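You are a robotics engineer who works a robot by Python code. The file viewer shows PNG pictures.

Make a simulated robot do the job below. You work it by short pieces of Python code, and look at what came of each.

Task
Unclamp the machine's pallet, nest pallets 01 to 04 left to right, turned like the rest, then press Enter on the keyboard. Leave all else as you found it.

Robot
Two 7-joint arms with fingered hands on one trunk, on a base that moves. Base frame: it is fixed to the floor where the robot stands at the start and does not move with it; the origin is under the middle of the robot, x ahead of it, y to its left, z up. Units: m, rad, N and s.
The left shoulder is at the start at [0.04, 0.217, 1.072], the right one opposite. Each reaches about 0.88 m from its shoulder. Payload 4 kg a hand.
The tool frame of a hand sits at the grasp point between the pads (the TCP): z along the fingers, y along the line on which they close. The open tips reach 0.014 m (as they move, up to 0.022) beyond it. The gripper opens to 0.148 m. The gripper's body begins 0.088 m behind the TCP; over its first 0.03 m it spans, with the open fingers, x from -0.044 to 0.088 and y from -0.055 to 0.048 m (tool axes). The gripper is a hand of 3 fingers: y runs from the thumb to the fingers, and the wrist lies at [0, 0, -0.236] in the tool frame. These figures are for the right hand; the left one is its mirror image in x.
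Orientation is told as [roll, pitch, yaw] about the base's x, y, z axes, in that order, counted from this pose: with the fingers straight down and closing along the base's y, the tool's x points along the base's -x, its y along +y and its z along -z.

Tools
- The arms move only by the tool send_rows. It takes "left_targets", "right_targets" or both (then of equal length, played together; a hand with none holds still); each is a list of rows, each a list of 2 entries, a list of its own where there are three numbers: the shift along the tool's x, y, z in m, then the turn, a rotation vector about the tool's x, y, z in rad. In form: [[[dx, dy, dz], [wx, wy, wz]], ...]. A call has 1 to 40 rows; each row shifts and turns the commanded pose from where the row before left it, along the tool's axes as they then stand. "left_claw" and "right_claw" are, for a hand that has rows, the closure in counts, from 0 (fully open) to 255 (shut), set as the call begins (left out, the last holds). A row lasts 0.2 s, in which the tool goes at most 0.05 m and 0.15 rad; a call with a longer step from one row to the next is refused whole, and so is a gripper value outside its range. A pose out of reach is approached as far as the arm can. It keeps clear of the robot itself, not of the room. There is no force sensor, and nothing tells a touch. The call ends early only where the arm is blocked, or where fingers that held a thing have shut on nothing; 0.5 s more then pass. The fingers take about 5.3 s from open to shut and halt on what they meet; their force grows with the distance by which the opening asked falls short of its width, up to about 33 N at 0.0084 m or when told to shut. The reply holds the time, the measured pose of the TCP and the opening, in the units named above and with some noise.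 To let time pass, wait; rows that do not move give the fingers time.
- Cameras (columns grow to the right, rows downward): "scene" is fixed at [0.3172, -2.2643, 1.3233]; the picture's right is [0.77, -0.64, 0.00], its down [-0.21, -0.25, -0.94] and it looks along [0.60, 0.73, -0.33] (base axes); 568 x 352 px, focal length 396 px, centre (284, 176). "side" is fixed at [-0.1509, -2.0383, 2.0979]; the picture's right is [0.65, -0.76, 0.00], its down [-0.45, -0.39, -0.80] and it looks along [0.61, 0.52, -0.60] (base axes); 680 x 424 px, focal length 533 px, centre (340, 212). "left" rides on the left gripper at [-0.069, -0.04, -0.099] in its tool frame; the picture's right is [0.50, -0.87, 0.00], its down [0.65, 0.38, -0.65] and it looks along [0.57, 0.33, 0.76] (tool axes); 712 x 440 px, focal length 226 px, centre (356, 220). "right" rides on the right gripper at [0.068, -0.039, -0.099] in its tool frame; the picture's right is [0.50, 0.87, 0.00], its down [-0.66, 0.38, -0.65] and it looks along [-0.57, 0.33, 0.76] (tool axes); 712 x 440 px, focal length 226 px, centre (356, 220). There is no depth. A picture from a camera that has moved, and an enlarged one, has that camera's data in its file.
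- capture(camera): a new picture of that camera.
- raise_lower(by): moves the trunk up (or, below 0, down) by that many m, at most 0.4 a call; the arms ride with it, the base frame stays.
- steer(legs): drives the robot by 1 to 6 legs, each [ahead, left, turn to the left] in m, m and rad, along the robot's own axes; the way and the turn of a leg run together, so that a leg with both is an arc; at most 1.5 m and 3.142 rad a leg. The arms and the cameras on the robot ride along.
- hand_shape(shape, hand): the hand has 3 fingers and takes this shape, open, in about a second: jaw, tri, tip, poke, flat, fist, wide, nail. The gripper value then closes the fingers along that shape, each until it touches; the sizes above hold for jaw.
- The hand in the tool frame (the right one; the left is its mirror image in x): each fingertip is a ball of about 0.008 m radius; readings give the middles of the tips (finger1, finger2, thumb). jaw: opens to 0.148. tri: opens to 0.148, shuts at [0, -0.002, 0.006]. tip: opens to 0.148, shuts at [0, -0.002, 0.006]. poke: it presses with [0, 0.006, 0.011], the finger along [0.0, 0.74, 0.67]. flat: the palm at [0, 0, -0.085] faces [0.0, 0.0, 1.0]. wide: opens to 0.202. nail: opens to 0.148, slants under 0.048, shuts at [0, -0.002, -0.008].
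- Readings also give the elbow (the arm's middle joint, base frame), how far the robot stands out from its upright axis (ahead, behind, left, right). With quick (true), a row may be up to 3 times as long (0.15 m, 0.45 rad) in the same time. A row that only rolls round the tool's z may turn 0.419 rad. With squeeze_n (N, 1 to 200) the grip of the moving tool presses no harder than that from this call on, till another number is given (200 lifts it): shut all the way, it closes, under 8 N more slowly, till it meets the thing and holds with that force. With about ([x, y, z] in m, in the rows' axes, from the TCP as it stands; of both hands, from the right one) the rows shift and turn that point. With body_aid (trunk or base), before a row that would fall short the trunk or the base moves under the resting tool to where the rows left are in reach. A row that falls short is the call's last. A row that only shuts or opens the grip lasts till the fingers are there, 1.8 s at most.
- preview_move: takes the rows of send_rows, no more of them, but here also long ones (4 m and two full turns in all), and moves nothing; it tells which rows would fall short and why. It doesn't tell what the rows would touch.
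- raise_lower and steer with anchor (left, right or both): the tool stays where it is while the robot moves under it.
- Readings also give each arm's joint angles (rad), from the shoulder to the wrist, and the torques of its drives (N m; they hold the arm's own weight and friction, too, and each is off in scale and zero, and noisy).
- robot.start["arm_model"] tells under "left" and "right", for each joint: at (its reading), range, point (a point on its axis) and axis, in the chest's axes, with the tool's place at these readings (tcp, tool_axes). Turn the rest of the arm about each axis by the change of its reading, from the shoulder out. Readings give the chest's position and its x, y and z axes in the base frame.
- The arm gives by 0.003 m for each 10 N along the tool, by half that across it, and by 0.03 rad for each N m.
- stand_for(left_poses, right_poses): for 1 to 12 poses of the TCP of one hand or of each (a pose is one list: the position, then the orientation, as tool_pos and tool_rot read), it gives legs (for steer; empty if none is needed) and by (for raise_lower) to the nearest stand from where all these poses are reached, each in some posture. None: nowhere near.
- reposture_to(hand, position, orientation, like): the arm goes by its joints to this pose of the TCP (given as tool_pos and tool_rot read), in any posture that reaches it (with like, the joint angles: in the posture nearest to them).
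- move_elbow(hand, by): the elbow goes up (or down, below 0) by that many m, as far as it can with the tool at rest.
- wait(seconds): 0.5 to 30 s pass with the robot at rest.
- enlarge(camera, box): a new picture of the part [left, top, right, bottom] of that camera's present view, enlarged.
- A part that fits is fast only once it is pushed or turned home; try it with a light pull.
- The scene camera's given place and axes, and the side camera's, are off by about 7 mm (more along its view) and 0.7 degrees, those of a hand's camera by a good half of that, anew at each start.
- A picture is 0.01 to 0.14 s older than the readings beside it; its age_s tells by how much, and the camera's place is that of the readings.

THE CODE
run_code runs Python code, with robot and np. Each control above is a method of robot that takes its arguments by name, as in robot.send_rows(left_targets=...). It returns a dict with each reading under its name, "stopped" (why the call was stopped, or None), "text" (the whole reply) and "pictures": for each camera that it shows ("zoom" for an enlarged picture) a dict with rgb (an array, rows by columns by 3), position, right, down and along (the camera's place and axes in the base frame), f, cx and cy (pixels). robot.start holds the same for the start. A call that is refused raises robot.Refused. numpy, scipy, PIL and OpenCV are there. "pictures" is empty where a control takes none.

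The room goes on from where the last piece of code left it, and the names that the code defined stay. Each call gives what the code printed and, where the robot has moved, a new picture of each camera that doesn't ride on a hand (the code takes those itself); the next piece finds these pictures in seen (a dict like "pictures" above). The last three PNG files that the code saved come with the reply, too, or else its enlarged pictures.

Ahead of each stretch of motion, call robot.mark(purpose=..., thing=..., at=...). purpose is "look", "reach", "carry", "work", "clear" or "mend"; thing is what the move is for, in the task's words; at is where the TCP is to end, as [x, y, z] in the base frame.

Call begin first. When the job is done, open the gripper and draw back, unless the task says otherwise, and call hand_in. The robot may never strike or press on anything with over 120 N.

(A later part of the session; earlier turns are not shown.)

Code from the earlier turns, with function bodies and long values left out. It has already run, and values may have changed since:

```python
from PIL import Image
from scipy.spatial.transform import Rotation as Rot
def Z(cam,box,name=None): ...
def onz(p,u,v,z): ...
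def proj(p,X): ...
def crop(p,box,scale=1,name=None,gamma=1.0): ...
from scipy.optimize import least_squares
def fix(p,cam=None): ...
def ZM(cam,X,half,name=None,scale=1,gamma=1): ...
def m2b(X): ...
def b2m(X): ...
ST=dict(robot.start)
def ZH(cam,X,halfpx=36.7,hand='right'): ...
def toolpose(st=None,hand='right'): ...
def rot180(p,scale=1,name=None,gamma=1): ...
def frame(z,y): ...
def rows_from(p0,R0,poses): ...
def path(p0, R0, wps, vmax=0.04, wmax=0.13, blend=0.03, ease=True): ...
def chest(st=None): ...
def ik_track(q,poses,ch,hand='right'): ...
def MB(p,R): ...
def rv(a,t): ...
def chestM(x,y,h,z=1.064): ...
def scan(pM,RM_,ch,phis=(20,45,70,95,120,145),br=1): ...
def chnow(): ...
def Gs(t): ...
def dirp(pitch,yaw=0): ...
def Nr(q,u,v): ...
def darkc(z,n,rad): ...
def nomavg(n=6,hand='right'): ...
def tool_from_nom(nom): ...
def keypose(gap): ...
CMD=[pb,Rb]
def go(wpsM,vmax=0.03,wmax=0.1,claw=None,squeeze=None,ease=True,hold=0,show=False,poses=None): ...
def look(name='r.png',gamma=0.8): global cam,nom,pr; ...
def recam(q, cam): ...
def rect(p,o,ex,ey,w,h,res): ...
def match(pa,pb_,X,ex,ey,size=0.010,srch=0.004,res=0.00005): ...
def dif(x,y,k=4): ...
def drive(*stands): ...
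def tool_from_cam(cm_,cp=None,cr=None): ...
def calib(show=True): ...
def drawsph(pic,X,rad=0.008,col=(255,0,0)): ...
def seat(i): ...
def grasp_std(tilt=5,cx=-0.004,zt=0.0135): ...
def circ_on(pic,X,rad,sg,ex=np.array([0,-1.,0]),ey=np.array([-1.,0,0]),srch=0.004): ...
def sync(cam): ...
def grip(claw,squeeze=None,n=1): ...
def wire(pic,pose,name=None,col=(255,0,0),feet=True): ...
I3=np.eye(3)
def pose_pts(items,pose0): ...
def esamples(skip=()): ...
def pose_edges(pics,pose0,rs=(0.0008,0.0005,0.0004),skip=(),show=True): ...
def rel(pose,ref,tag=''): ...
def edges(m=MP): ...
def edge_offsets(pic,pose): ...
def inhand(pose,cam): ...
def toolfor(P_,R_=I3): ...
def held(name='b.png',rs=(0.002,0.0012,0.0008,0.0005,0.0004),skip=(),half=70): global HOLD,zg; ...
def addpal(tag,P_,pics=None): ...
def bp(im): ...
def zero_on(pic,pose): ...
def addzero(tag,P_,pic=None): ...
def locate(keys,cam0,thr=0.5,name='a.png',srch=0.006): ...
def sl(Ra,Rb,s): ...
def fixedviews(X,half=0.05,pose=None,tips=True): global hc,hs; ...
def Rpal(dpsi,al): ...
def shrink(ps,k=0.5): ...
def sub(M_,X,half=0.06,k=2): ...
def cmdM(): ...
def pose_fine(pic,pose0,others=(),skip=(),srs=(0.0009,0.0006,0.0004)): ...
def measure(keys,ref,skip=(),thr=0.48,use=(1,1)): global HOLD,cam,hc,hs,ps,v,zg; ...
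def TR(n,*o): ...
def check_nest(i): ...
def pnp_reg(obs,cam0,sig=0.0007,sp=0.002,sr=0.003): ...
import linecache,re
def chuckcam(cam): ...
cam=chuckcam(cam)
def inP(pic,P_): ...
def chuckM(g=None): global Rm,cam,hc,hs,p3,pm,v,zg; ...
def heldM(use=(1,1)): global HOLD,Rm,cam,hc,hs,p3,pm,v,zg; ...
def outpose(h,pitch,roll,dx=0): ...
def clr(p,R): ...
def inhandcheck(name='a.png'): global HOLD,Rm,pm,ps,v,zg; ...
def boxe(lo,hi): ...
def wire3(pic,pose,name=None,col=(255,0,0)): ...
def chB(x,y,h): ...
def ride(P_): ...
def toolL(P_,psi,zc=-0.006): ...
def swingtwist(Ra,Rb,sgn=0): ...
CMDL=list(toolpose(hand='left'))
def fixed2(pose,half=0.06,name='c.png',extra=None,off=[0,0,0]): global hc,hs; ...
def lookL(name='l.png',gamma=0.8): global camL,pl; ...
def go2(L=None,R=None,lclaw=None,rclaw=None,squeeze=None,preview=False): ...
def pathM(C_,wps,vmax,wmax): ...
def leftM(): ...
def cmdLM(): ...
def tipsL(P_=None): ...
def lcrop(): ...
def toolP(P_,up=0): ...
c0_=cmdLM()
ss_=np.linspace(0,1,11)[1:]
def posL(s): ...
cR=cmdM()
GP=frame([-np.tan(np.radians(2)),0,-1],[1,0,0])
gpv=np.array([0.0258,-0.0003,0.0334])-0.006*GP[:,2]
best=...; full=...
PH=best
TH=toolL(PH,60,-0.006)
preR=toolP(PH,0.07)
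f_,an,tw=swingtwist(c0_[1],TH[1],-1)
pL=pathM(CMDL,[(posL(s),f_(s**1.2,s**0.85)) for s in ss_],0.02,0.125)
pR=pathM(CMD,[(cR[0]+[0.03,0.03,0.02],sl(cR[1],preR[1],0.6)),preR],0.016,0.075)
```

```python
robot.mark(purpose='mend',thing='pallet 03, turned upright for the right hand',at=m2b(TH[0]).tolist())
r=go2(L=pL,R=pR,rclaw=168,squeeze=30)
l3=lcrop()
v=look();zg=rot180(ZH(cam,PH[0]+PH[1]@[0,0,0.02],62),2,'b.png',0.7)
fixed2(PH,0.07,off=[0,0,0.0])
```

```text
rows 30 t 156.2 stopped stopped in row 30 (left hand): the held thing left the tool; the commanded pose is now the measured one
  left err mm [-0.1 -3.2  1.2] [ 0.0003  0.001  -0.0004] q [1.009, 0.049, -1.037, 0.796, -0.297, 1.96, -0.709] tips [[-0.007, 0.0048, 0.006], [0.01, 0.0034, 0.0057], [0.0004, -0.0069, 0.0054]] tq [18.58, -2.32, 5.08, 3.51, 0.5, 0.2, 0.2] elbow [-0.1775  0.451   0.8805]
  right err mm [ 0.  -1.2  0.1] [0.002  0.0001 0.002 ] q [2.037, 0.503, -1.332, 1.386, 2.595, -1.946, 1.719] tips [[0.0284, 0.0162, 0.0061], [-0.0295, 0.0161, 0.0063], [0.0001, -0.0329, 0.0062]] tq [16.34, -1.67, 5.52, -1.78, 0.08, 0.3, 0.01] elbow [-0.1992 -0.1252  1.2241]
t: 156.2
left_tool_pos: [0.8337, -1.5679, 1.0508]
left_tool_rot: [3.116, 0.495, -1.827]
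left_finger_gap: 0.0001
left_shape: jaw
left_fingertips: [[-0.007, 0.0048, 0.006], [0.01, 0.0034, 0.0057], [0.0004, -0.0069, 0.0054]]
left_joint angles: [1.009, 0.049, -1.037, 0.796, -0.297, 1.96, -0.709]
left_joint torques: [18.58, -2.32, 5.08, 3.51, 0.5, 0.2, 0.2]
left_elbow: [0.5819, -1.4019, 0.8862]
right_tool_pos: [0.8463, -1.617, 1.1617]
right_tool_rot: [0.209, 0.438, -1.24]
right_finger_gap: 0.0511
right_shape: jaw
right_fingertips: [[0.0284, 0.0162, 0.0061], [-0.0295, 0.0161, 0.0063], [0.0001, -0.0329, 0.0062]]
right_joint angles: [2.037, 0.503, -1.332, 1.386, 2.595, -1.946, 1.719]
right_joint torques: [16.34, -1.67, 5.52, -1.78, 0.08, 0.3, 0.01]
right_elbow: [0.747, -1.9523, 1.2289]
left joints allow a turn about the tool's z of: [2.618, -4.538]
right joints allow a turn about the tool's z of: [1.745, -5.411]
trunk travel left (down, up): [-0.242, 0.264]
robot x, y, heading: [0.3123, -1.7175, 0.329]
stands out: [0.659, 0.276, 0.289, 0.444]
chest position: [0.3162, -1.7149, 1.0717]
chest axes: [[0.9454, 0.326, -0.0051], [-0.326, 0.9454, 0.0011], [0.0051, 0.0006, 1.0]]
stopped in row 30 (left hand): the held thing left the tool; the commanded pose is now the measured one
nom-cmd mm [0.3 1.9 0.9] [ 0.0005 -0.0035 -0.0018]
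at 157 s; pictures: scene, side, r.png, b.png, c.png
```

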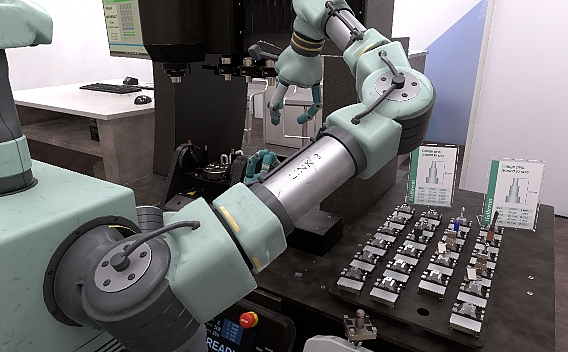

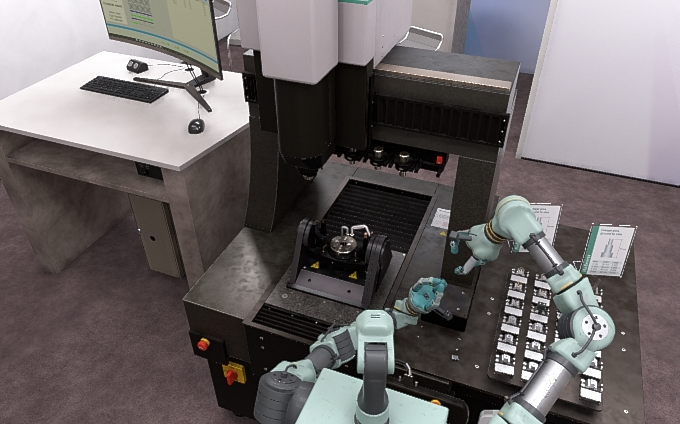

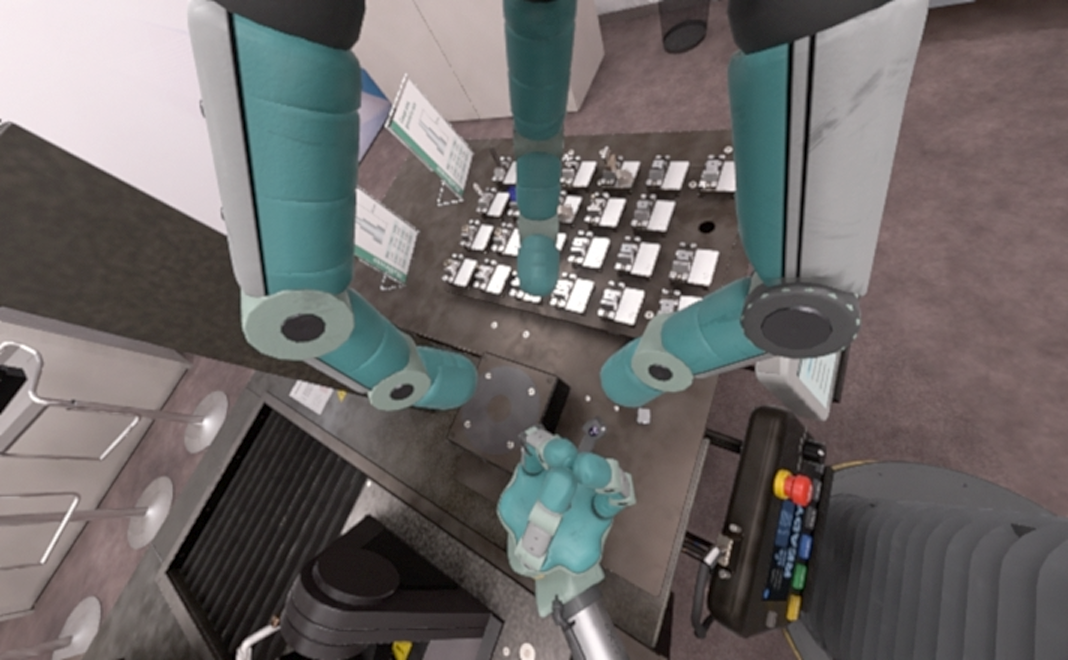

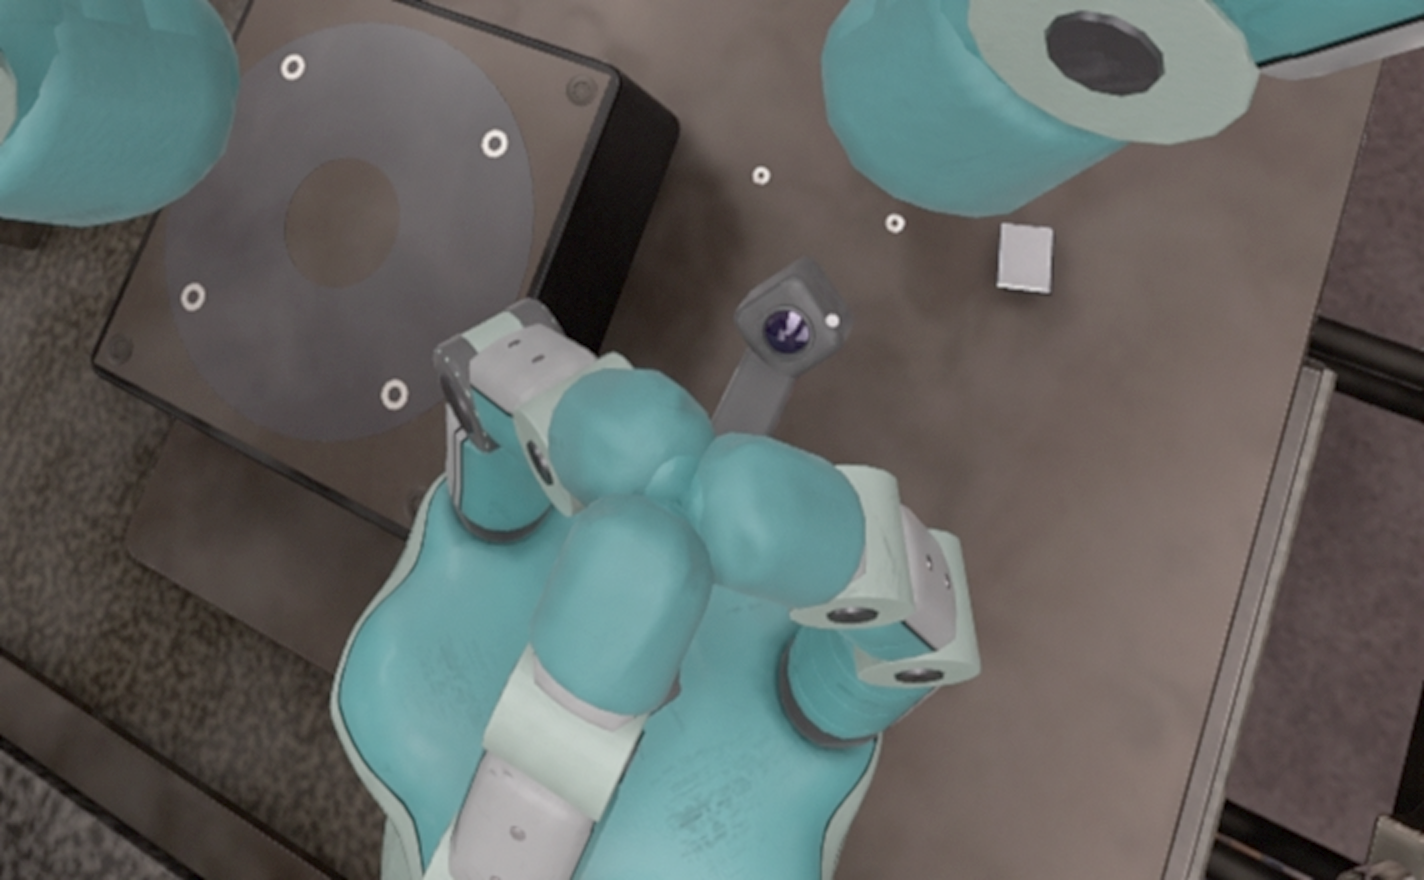

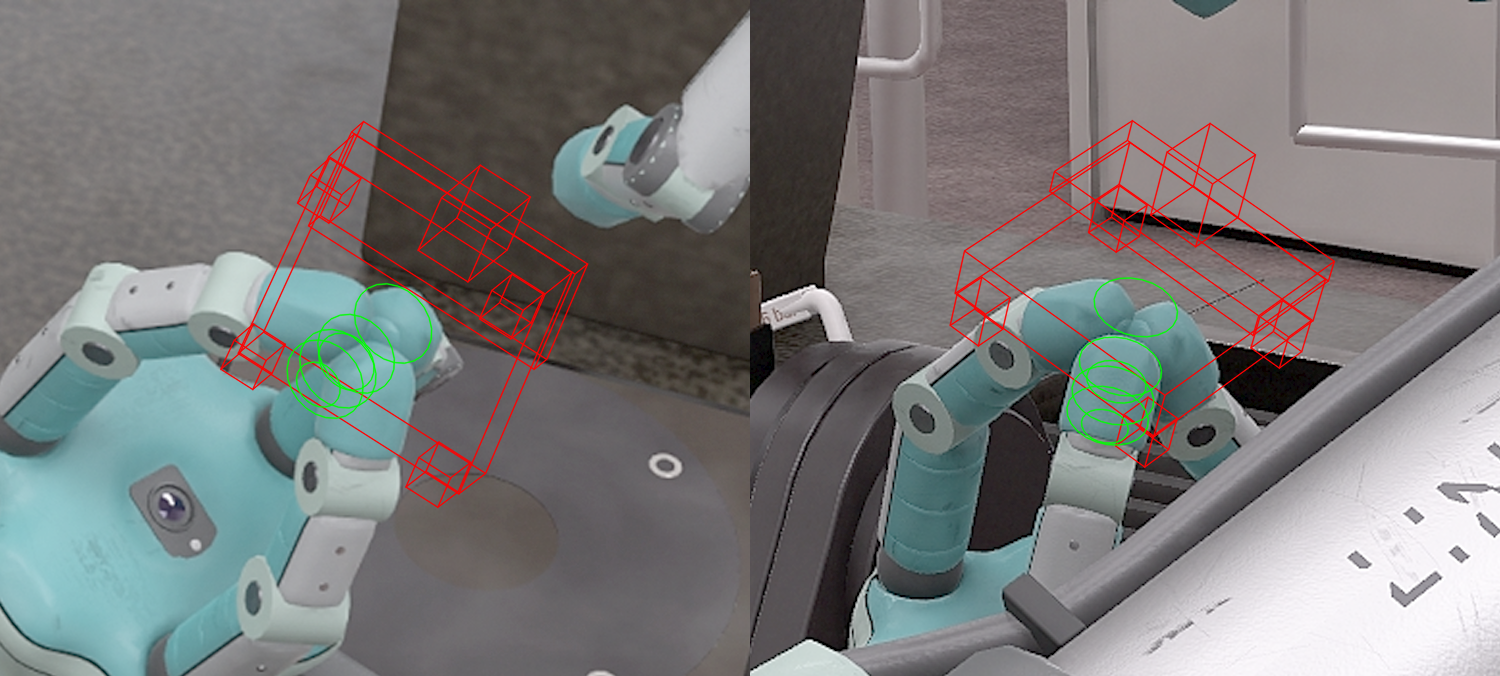

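```python
CMD[:]=toolpose();CMDL[:]=toolpose(hand='left')
A=crop(fix(Z('scene',[290,265,430,352]),'scene'),[0,0,568,352],2.4,'a.png',0.55)
B=crop(fix(Z('side',[400,318,570,424]),'side'),[0,0,680,424],2,'b.png',0.55)
v=look(None)
zz=rot180(ZH(cam,np.array([-0.1,0.03,0.72]),85),2,'c.png',0.55)
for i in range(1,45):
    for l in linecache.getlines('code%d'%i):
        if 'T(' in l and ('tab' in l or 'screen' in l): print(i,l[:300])
```

```text
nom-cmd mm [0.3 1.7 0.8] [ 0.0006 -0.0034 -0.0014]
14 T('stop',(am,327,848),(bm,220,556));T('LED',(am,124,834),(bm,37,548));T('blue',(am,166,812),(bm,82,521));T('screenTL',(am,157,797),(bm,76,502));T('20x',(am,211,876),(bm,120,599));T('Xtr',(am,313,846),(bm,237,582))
at 157 s; pictures: a.png, b.png, c.png
```

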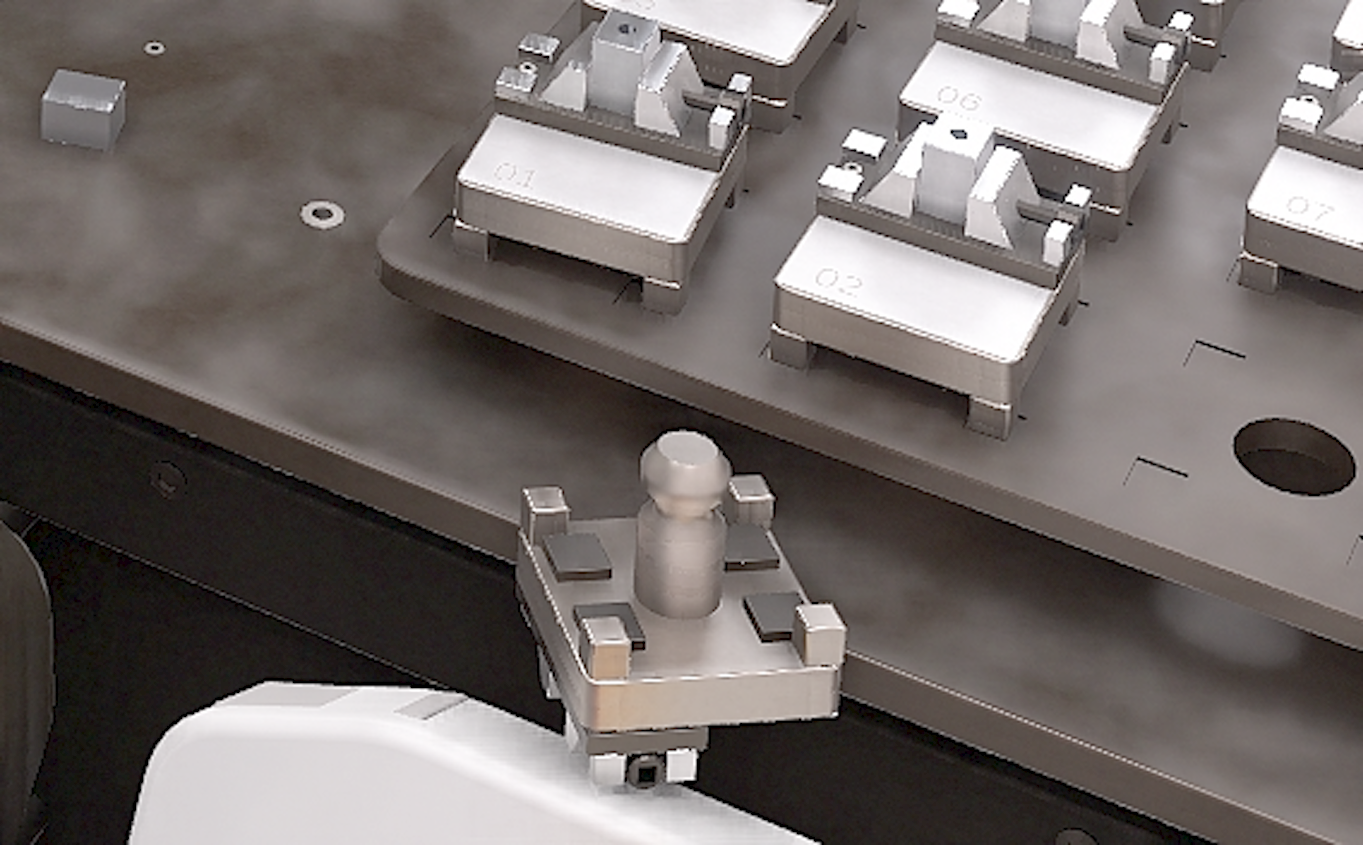

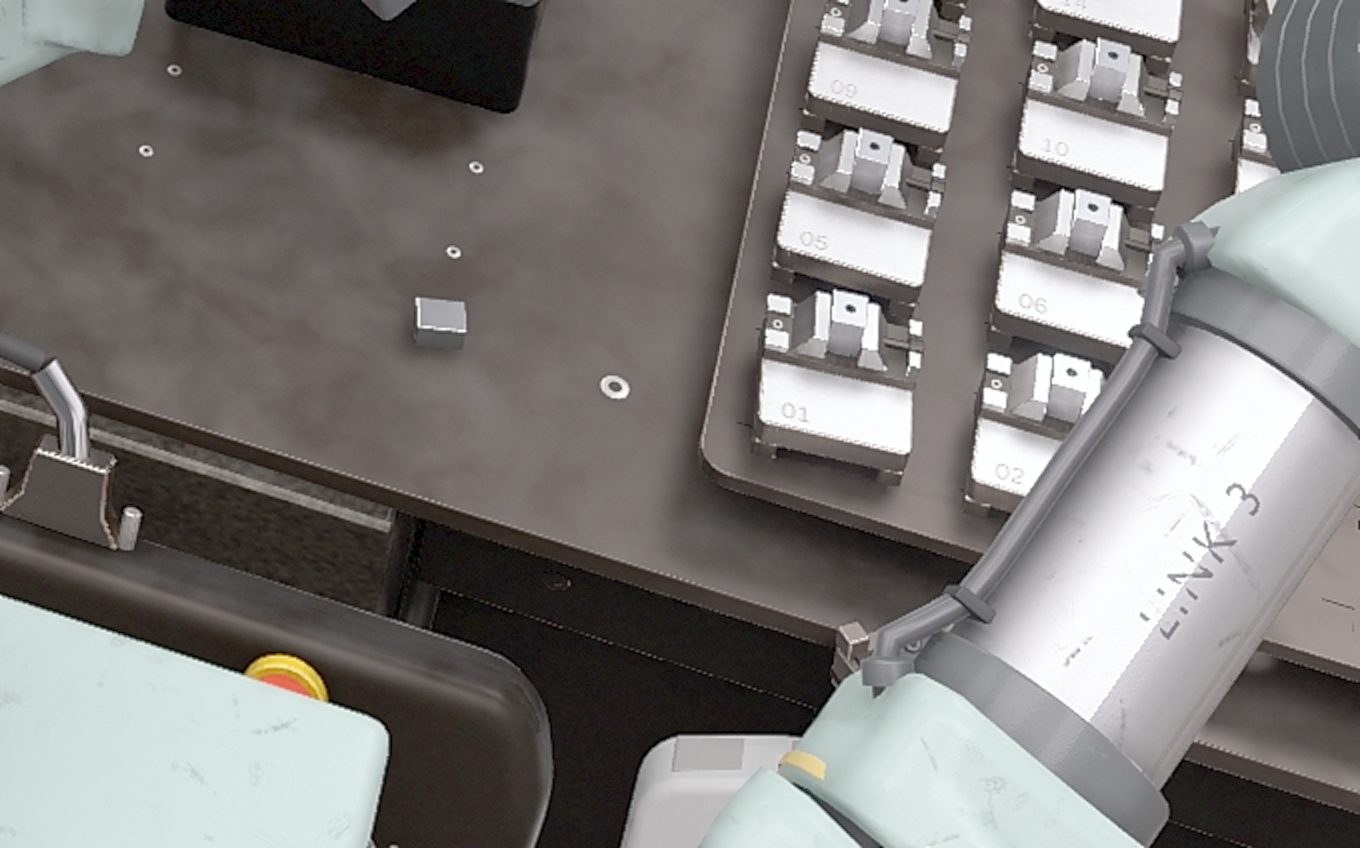

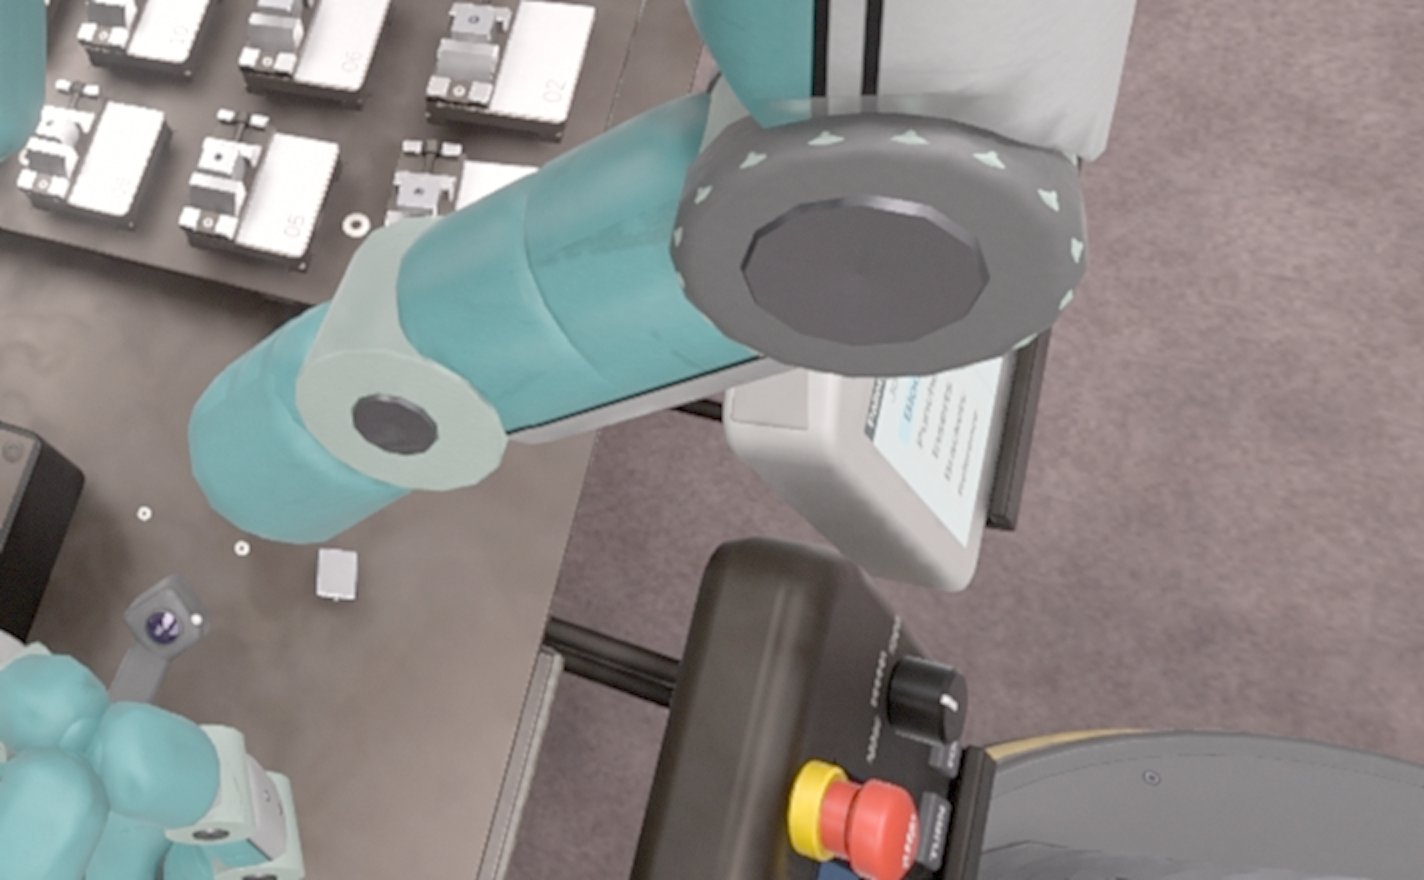

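```python
def fitpose(items,pose0):
    def mk(x): return pose0[0]+x[:3],Rot.from_rotvec(x[3:]).as_matrix()@pose0[1]
    def f_(x):
        p,R=mk(x);return np.concatenate([proj(pic,p+R@(np.array(X)/1000))[0]-uv for pic,X,uv in items])
    s=least_squares(f_,np.zeros(6),loss='soft_l1',f_scale=2,x_scale=0.01);print('res',s.fun.round(0));return mk(s.x)
g0=(np.array([-0.09,-0.06,0.77]),np.array([[-0.65,0.75,0],[0.75,0.65,0],[0,0,-1.]]));g0=(g0[0],Rot.from_matrix(g0[1]).as_matrix())
PE=fitpose([(A,(0,0,-25.7),(686,448)),(A,(22.3,-22.3,0),(604,631)),(A,(-22.3,-22.3,0),(819,617)),(A,(22.3,22.3,0),(545,501)),(A,(-22.3,22.3,0),(751,488)),(A,(13.9,-28,30),(647,772)),(A,(1.2,-27,26.3),(706,748)),(B,(22.3,22.3,0),(853,634))],g0);print(PE)
hc=ZM('scene',PE[0]+[0,0,-0.005],0.05,None,2.4,0.55);wire3(hc,PE,'a.png');hc_e=hc
XB=onz(B,441,311,0.7455+0.013);print(XB)
b1=ZM('side',XB,0.03,None,1.3,0.6);b2=ZM('scene',XB,0.03,None,1.3*424/352,0.6);b3=rot180(ZH(cam,XB,22),1.25,None,0.6)
Image.fromarray(np.hstack([b1['rgb'][:550,200:680],b2['rgb'][:550,200:680],b3['rgb'][:550,200:680]])).save('b.png')
for i in (0,1,3): check_nest(i)
t1=rot180(ZH(cam,np.array([-0.19,0.2,0.66]),75),1,None,0.7);t2=rot180(ZH(cam,np.array([-0.17,-0.04,0.68]),40),1,None,0.7)
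Image.fromarray(np.hstack([t1['rgb'],t2['rgb']])).save('c.png')
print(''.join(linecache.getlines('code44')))
```

```text
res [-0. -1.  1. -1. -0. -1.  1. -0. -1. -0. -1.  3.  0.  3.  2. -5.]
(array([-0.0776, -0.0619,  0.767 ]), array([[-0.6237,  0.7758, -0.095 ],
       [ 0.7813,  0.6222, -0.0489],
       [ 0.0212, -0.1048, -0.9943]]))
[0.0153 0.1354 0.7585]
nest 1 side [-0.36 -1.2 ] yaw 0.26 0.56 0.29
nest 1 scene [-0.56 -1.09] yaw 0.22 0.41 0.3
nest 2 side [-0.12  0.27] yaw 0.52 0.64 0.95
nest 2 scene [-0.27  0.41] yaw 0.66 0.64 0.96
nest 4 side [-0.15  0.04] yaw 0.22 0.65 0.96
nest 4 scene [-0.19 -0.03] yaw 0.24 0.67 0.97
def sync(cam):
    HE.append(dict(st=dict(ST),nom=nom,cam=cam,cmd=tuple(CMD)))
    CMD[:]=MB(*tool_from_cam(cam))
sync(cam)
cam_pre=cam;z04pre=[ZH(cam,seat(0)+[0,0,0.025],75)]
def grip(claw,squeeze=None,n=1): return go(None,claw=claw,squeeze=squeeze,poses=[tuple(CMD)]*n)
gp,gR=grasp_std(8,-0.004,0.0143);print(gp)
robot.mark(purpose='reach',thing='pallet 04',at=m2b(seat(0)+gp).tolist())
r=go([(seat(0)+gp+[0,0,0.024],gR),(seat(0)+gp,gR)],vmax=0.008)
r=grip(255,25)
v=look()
at 157 s; pictures: a.png, b.png, c.png
```

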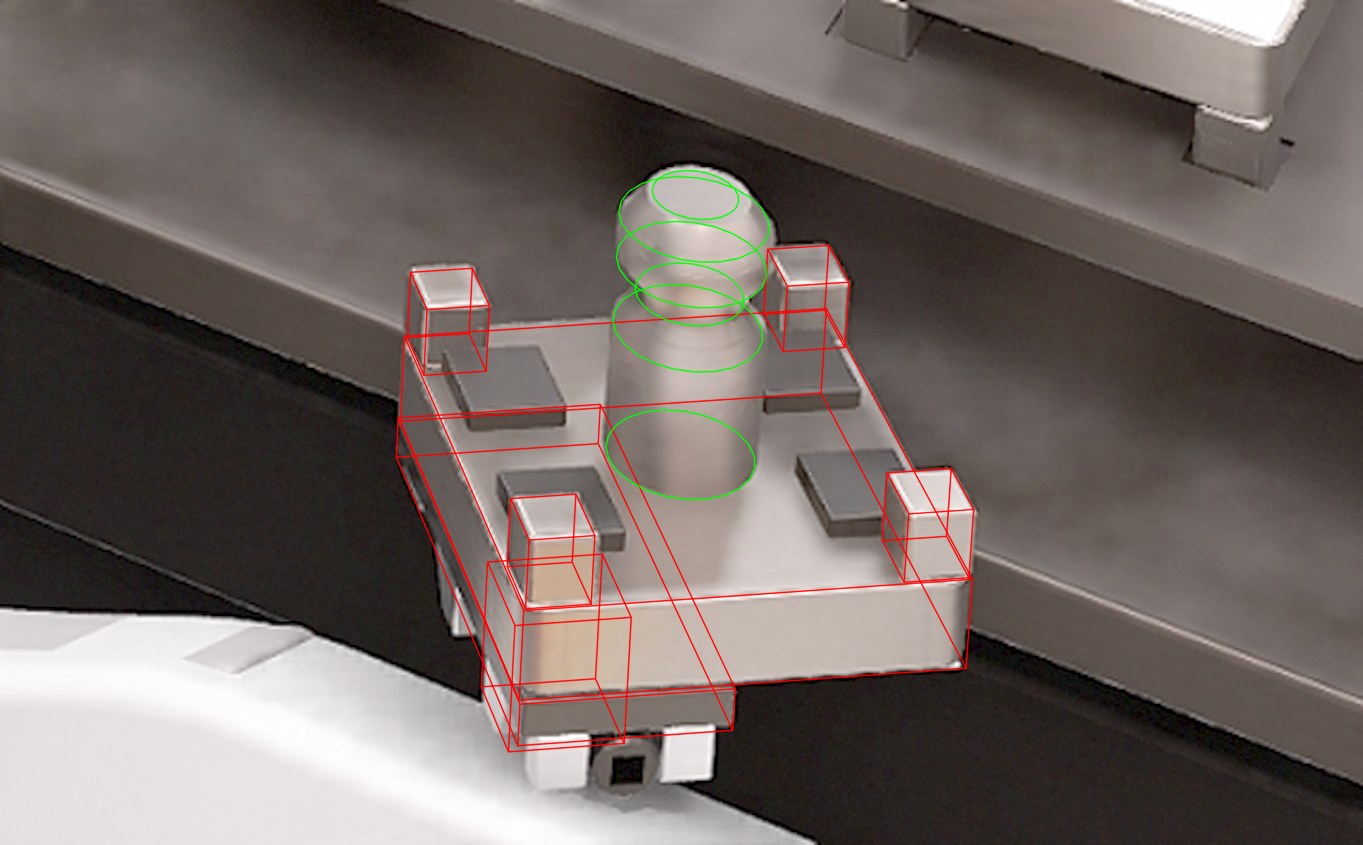

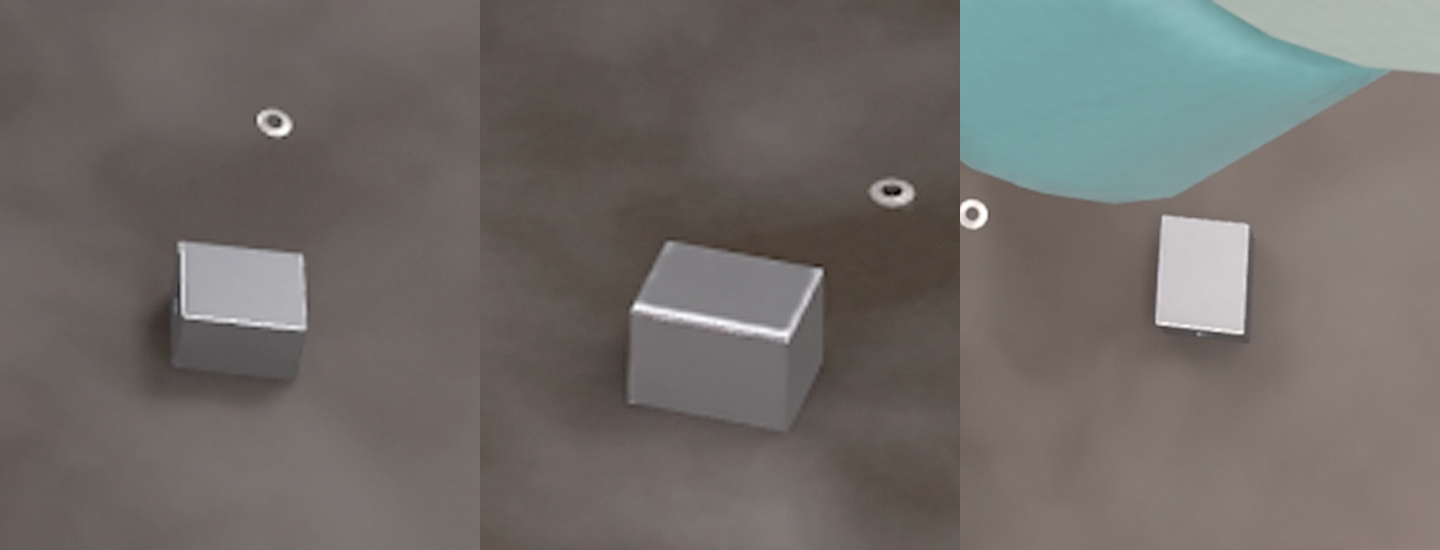

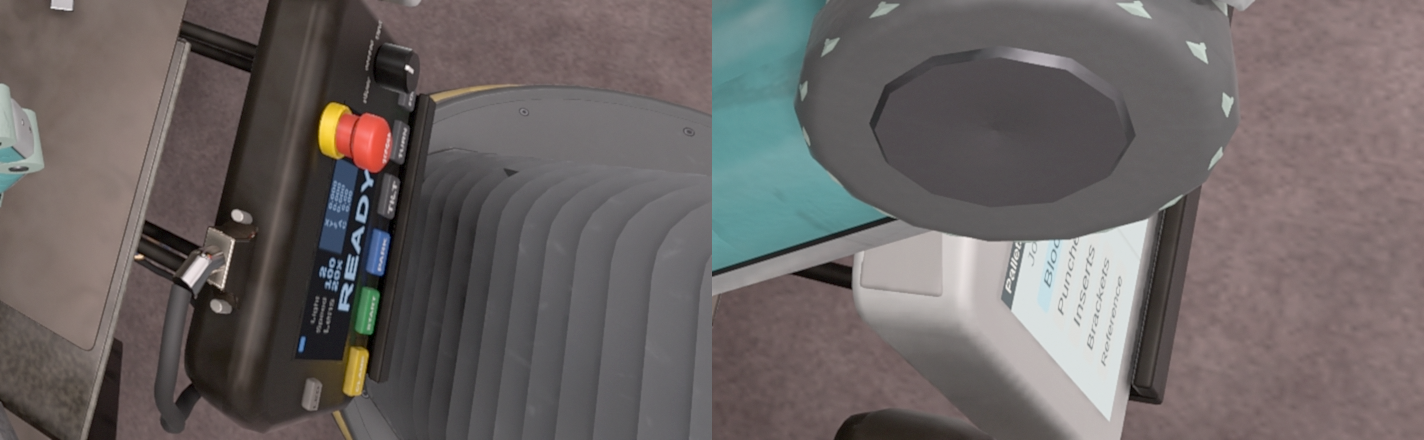

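```python
print('tray front edge',onz(hc_e,700,62,0.778),onz(hc_e,1300,290,0.778),'table edge',onz(hc_e,100,205,0.7455),onz(hc_e,1200,640,0.7455))
print('plate end',onz(v,655,596,0.7455),onz(v,612,575,0.7455))
def lying(pos,az,tilt):
    # az: azimuth (deg) the spigot points to; pivot = back feet edge at pos
    R=rv([0,0,1],np.radians(az+180))@rv([0,1,0],np.radians(tilt));return np.array(pos)-R@[0.0262,0,0],R
chN=chestM(-0.533,0.14,0,chnow()[0][2])
for az in (90,75,60):
    PLy=lying([0.035,0.24,0.7455],az,50.5);Gs=frame([np.tan(np.radians(8)),0,-1],[1,0,0])
    print(az,PLy[1][:,2]);
    for br in (-1,1): print(' br',br);scan(PLy[0]+PLy[1]@[-0.01,0,0.022],PLy[1]@Gs,chN,(45,70,95,120),br)
print('nest')
for br in (-1,1): print(' br',br);scan(seat(2)+[-0.01,0,0.022+0.05],Gs,chN,(45,70,95,120),br)
A1,A2=check_nest(0);Image.fromarray(np.hstack([wire(A1,(seat(0),I3))['rgb'][:845,330:1030],wire(A2,(seat(0),I3))['rgb'][:845,330:1030]])).save('a.png')
```

```text
tray front edge [-0.0342 -0.0458  0.778 ] [-0.036  -0.1216  0.778 ] table edge [-0.0608  0.0225  0.7455] [-0.0615 -0.1208  0.7455]
plate end [-0.0558  0.332   0.7455] [-0.0037  0.3367  0.7455]
90 [-0.     -0.7716  0.6361]
 br -1
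   45 ('0.14', [1.01, 0.07, -0.8, 1.2, 1.76, -1.65, 2.86], [-0.18, -0.08, 0.89], '0.567')
   70 ('0.23', [1.19, 0.18, -1.2, 1.2, 1.96, -1.31, 2.77], [-0.15, -0.12, 0.94], '0.567')
   95 ('0.41', [1.4, 0.22, -1.63, 1.2, 2.23, -0.98, 2.59], [-0.14, -0.13, 1.01], '0.567')
   120 ('0.18', [1.61, 0.16, -2.05, 1.2, 2.69, -0.72, 2.27], [-0.13, -0.11, 1.07], '0.567')
 br 1
   45 ('0.47', [1.01, 0.07, -0.8, 1.2, -2.37, 1.65, -1.28], [-0.18, -0.08, 0.89], '0.567')
   70 ('0.58', [1.19, 0.18, -1.2, 1.2, -1.92, 1.31, -1.11], [-0.15, -0.12, 0.94], '0.567')
   95 ('0.62', [1.4, 0.22, -1.63, 1.2, -1.43, 0.98, -1.07], [-0.14, -0.13, 1.01], '0.567')
   120 ('0.52', [1.61, 0.16, -2.05, 1.2, -0.83, 0.72, -1.25], [-0.13, -0.11, 1.07], '0.567')
75 [-0.1997 -0.7453  0.6361]
 br -1
   45 ('-0.09', [0.94, 0.1, -0.81, 1.41, 1.52, -1.57, -3.1], [-0.19, -0.09, 0.87], '0.532')
   70 ('-0.10', [1.15, 0.23, -1.21, 1.41, 1.64, -1.2, -3.1], [-0.16, -0.14, 0.93], '0.532')
   95 ('-0.12', [1.4, 0.27, -1.63, 1.41, 1.8, -0.82, 3.12], [-0.14, -0.15, 1.0], '0.532')
   120 ('0.11', [1.64, 0.21, -2.05, 1.41, 2.11, -0.46, 2.89], [-0.13, -0.13, 1.08], '0.532')
 br 1
   45 ('0.32', [0.94, 0.1, -0.81, 1.41, -2.54, 1.57, -0.88], [-0.19, -0.09, 0.87], '0.532')
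   70 ('0.64', [1.15, 0.23, -1.21, 1.41, -2.16, 1.2, -0.62], [-0.16, -0.14, 0.93], '0.532')
   95 ('0.67', [1.4, 0.27, -1.63, 1.41, -1.78, 0.82, -0.45], [-0.14, -0.15, 1.0], '0.532')
   120 ('0.51', [1.64, 0.21, -2.05, 1.41, -1.27, 0.46, -0.48], [-0.13, -0.13, 1.08], '0.532')
60 [-0.3858 -0.6682  0.6361]
 br -1
   45 ('0.26', [0.88, 0.1, -0.83, 1.56, 1.28, -1.57, -2.74], [-0.2, -0.09, 0.85], '0.503')
   70 ('0.36', [1.11, 0.24, -1.22, 1.56, 1.34, -1.23, -2.64], [-0.17, -0.14, 0.92], '0.503')
   95 ('0.46', [1.38, 0.28, -1.63, 1.56, 1.37, -0.87, -2.54], [-0.14, -0.15, 1.0], '0.503')
   120 ('0.52', [1.65, 0.21, -2.04, 1.56, 1.34, -0.5, -2.41], [-0.13, -0.13, 1.08], '0.503')
 br 1
   45 ('0.07', [0.88, 0.1, -0.83, 1.56, -2.79, 1.57, -0.53], [-0.2, -0.09, 0.85], '0.503')
   70 ('0.38', [1.11, 0.24, -1.22, 1.56, -2.48, 1.23, -0.18], [-0.17, -0.14, 0.92], '0.503')
   95 ('0.63', [1.38, 0.28, -1.63, 1.56, -2.23, 0.87, 0.14], [-0.14, -0.15, 1.0], '0.503')
   120 ('0.52', [1.65, 0.21, -2.04, 1.56, -2.05, 0.5, 0.48], [-0.13, -0.13, 1.08], '0.503')
nest
 br -1
   45 ('-0.10', [1.01, 0.68, -0.59, 1.72, 2.45, -2.96, 2.04], [-0.23, -0.29, 0.93], '0.469')
   70 ('0.70', [1.32, 0.86, -1.13, 1.72, 2.09, -2.16, 1.54], [-0.24, -0.34, 1.01], '0.469')
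   95 ('0.76', [1.76, 0.89, -1.81, 1.72, 2.07, -1.64, 1.32], [-0.25, -0.34, 1.11], '0.469')
   120 ('0.16', [2.13, 0.75, -2.4, 1.72, 2.16, -1.18, 1.1], [-0.25, -0.31, 1.2], '0.469')
 br 1
   45 ('-0.10', [1.01, 0.68, -0.59, 1.72, 2.8, 2.96, 2.39], [-0.23, -0.29, 0.93], '0.469')
   70 ('-0.11', [1.32, 0.86, -1.13, 1.72, -2.56, 2.16, -3.11], [-0.24, -0.34, 1.01], '0.469')
   95 ('0.19', [1.76, 0.89, -1.81, 1.72, -2.06, 1.64, -2.81], [-0.25, -0.34, 1.11], '0.469')
   120 ('0.16', [2.13, 0.75, -2.4, 1.72, -1.64, 1.18, -2.69], [-0.25, -0.31, 1.2], '0.469')
nest 1 side [-0.36 -1.21] yaw 0.32 0.56 0.29
nest 1 scene [-0.57 -1.07] yaw 0.11 0.41 0.3
at 157 s; pictures: a.png
```

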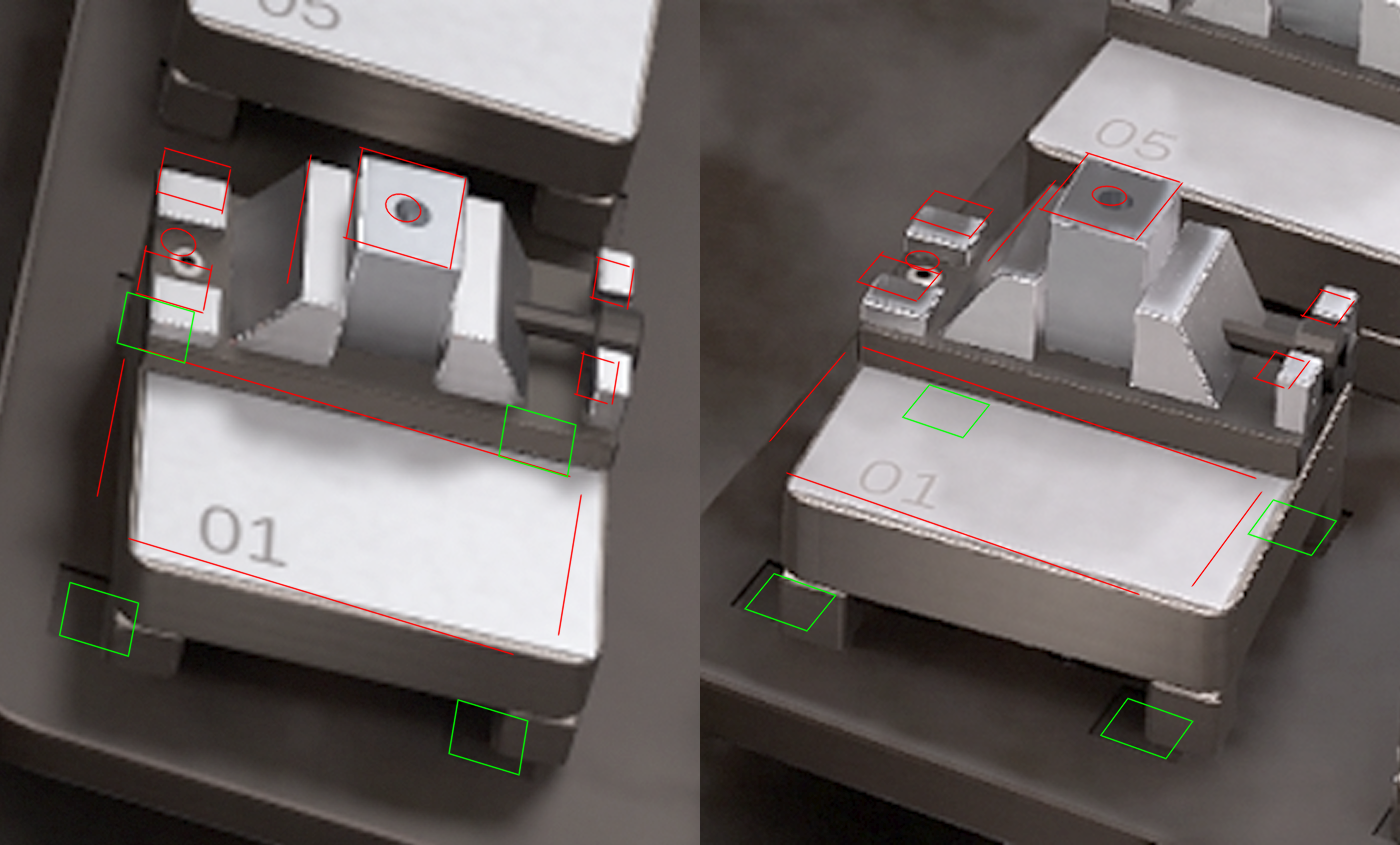

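```python
TE=toolL(PE,-90,-0.0045)
robot.mark(purpose='mend',thing='pallet 03, lodged at the table edge',at=m2b(TE[0]).tolist())
r=drive((-0.539,0.14,0))
CMD[:]=toolpose();CMDL[:]=toolpose(hand='left')
cL=cmdLM();cR=cmdM();print(cL[0],cR[0])
preE=(TE[0]-0.05*TE[1][:,2],TE[1])
Rmid=frame([0.05,-1,0],sl(cL[1],preE[1],0.5)[:,1])
fa,an,tw=swingtwist(cL[1],frame([0.0,-1,0],[0,0,-1]));Rm0=fa(1,0);fb,an2,tw2=swingtwist(Rm0,preE[1]);print(np.degrees([an,an2,tw2]))
def RLs(s):
    a_=s*(an+an2);R=fa(a_/an,0) if a_<an else fb((a_-an)/an2,0);return R@rv([0,0,1],tw2*s)
up=preE[0]+[0,0.005,0.05]
wps=[(cL[0]+(up-cL[0])*[s,s**1.2,s**1.6],RLs(s)) for s in np.linspace(0,1,9)[1:]]+[preE+(0.016,)]
pL=pathM(CMDL,wps,0.03,0.14)
pR=pathM(CMD,[(np.array([0.0,-0.25,1.05]),cR[1])],0.028,0.1)
go2(L=pL+[MB(*TE)],R=pR,preview=True)
def handpts(p,R,sx): return np.array([p+R@q for q in ([0,0,0],[0,0,-0.05],[0,0,-0.11],[0,0,-0.17],[0,0,-0.236],[sx*0.069,-0.04,-0.099])])
print([round(np.linalg.norm(handpts(*pL[i],-1)[:,None]-handpts(*pR[min(i,len(pR)-1)],1)[None],axis=2).min(),3) for i in range(len(pL))])
for (q,e_,el),(p_,R_) in list(zip(ik_track(ST['left_joint angles'],pL,chest(),'left'),pL))[::3]: print(b2m(p_).round(3),'wrist',b2m(p_-0.236*R_[:,2]).round(3),'cam',b2m(p_+R_@[-0.069,-0.04,-0.099]).round(3),q.round(2),round(e_,2),el.round(2))
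fixed2(PE,0.055)
```

```text
t: 158.8
left_tool_pos: [0.8625, -1.6618, 1.051]
left_tool_rot: [3.114, 0.495, -1.827]
left_finger_gap: 0.0001
left_shape: jaw
left_fingertips: [[-0.0057, 0.0037, 0.0062], [0.0082, 0.0048, 0.006], [-0.0002, -0.0067, 0.0056]]
left_joint angles: [1.009, 0.051, -1.037, 0.798, -0.295, 1.955, -0.707]
left_joint torques: [17.85, -1.84, 5.34, 4.16, 0.46, 0.16, 0.16]
left_elbow: [0.6089, -1.4962, 0.8895]
right_tool_pos: [0.8747, -1.7109, 1.1624]
right_tool_rot: [0.209, 0.438, -1.24]
right_finger_gap: 0.0511
right_shape: jaw
right_fingertips: [[0.0284, 0.0162, 0.0061], [-0.0295, 0.0161, 0.0063], [0.0001, -0.0329, 0.0062]]
right_joint angles: [2.035, 0.503, -1.33, 1.386, 2.594, -1.946, 1.717]
right_joint torques: [17.28, -1.08, 5.06, -1.41, 0.14, 0.26, -0.01]
right_elbow: [0.7778, -2.0495, 1.2299]
trunk travel left (down, up): [-0.242, 0.264]
robot x, y, heading: [0.3404, -1.8102, 0.335]
stands out: [0.659, 0.276, 0.29, 0.443]
chest position: [0.3452, -1.8078, 1.0719]
chest axes: [[0.9456, 0.3252, -0.0051], [-0.3252, 0.9456, 0.0001], [0.0048, 0.0015, 1.0]]
base M [-0.5391  0.1416  0.7938] tool-cmd [ 0.9126 -4.4022  0.7   ] [-0.    -0.    -0.006]
[0.0047 0.1133 1.0458] [0.0003 0.0626 1.1575]
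[65.71   87.1968 67.1981]
27 every row is in reach
left fingertips at the last pose, as now bent (base frame): [[0.839, -1.844, 0.778], [0.831, -1.856, 0.779], [0.845, -1.855, 0.778]]
right fingertips at the last pose, as now bent (base frame): [[0.982, -1.974, 1.064], [0.999, -2.024, 1.04], [0.943, -2.01, 1.042]]
[np.float64(0.123), np.float64(0.127), np.float64(0.134), np.float64(0.145), np.float64(0.158), np.float64(0.173), np.float64(0.188), np.float64(0.204), np.float64(0.221), np.float64(0.237), np.float64(0.254), np.float64(0.271), np.float64(0.282), np.float64(0.283), np.float64(0.279), np.float64(0.275), np.float64(0.272), np.float64(0.27), np.float64(0.265), np.float64(0.254), np.float64(0.22), np.float64(0.196), np.float64(0.192), np.float64(0.197), np.float64(0.201), np.float64(0.202)]
[0.004 0.112 1.045] wrist [0.06  0.217 0.84 ] cam [0.029 0.084 0.923] [ 1.01  0.06 -1.04  0.79 -0.3   1.94 -0.71] 0.0 [-0.18  0.36  0.89]
[-0.006  0.097  1.038] wrist [0.038 0.268 0.88 ] cam [0.032 0.113 0.917] [ 1.01  0.28 -1.09  1.16 -0.24  1.42 -0.61] 0.0 [-0.19  0.43  0.89]
[-0.017  0.076  1.022] wrist [0.007 0.295 0.938] cam [0.029 0.139 0.922] [ 1.1   0.45 -1.19  1.45 -0.27  0.95 -0.46] 0.0 [-0.19  0.49  0.92]
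[-0.028  0.052  1.001] wrist [-0.02   0.289  1.003] cam [0.024 0.15  0.939] [ 1.36  0.54 -1.45  1.64 -0.39  0.6  -0.23] 0.0 [-0.18  0.52  1.  ]
[-0.039  0.027  0.976] wrist [-0.029  0.246  1.065] cam [0.024 0.137 0.963] [ 1.72  0.45 -1.8   1.67 -0.54  0.52 -0.02] 0.0 [-0.16  0.49  1.11]
[-0.05   0.     0.946] wrist [-0.033  0.17   1.111] cam [0.025 0.097 0.982] [ 1.97  0.2  -2.04  1.57 -0.68  0.67  0.05] 0.0 [-0.16  0.41  1.2 ]
[-0.061 -0.027  0.912] wrist [-0.04   0.068  1.128] cam [0.023 0.035 0.985] [ 2.06 -0.1  -2.16  1.34 -0.8   0.98 -0.04] 0.0 [-0.17  0.3   1.22]
[-0.071 -0.053  0.874] wrist [-0.048 -0.035  1.109] cam [ 0.017 -0.033  0.964] [ 2.   -0.4  -2.21  0.98 -1.01  1.41 -0.25] 0.01 [-0.19  0.19  1.19]
[-0.072 -0.059  0.831] wrist [-0.049 -0.047  1.067] cam [ 0.016 -0.042  0.922] [ 1.84 -0.4  -2.09  0.93 -1.29  1.48 -0.19] 0.0 [-0.18  0.19  1.14]
at 159 s; pictures: scene, side, c.png
```

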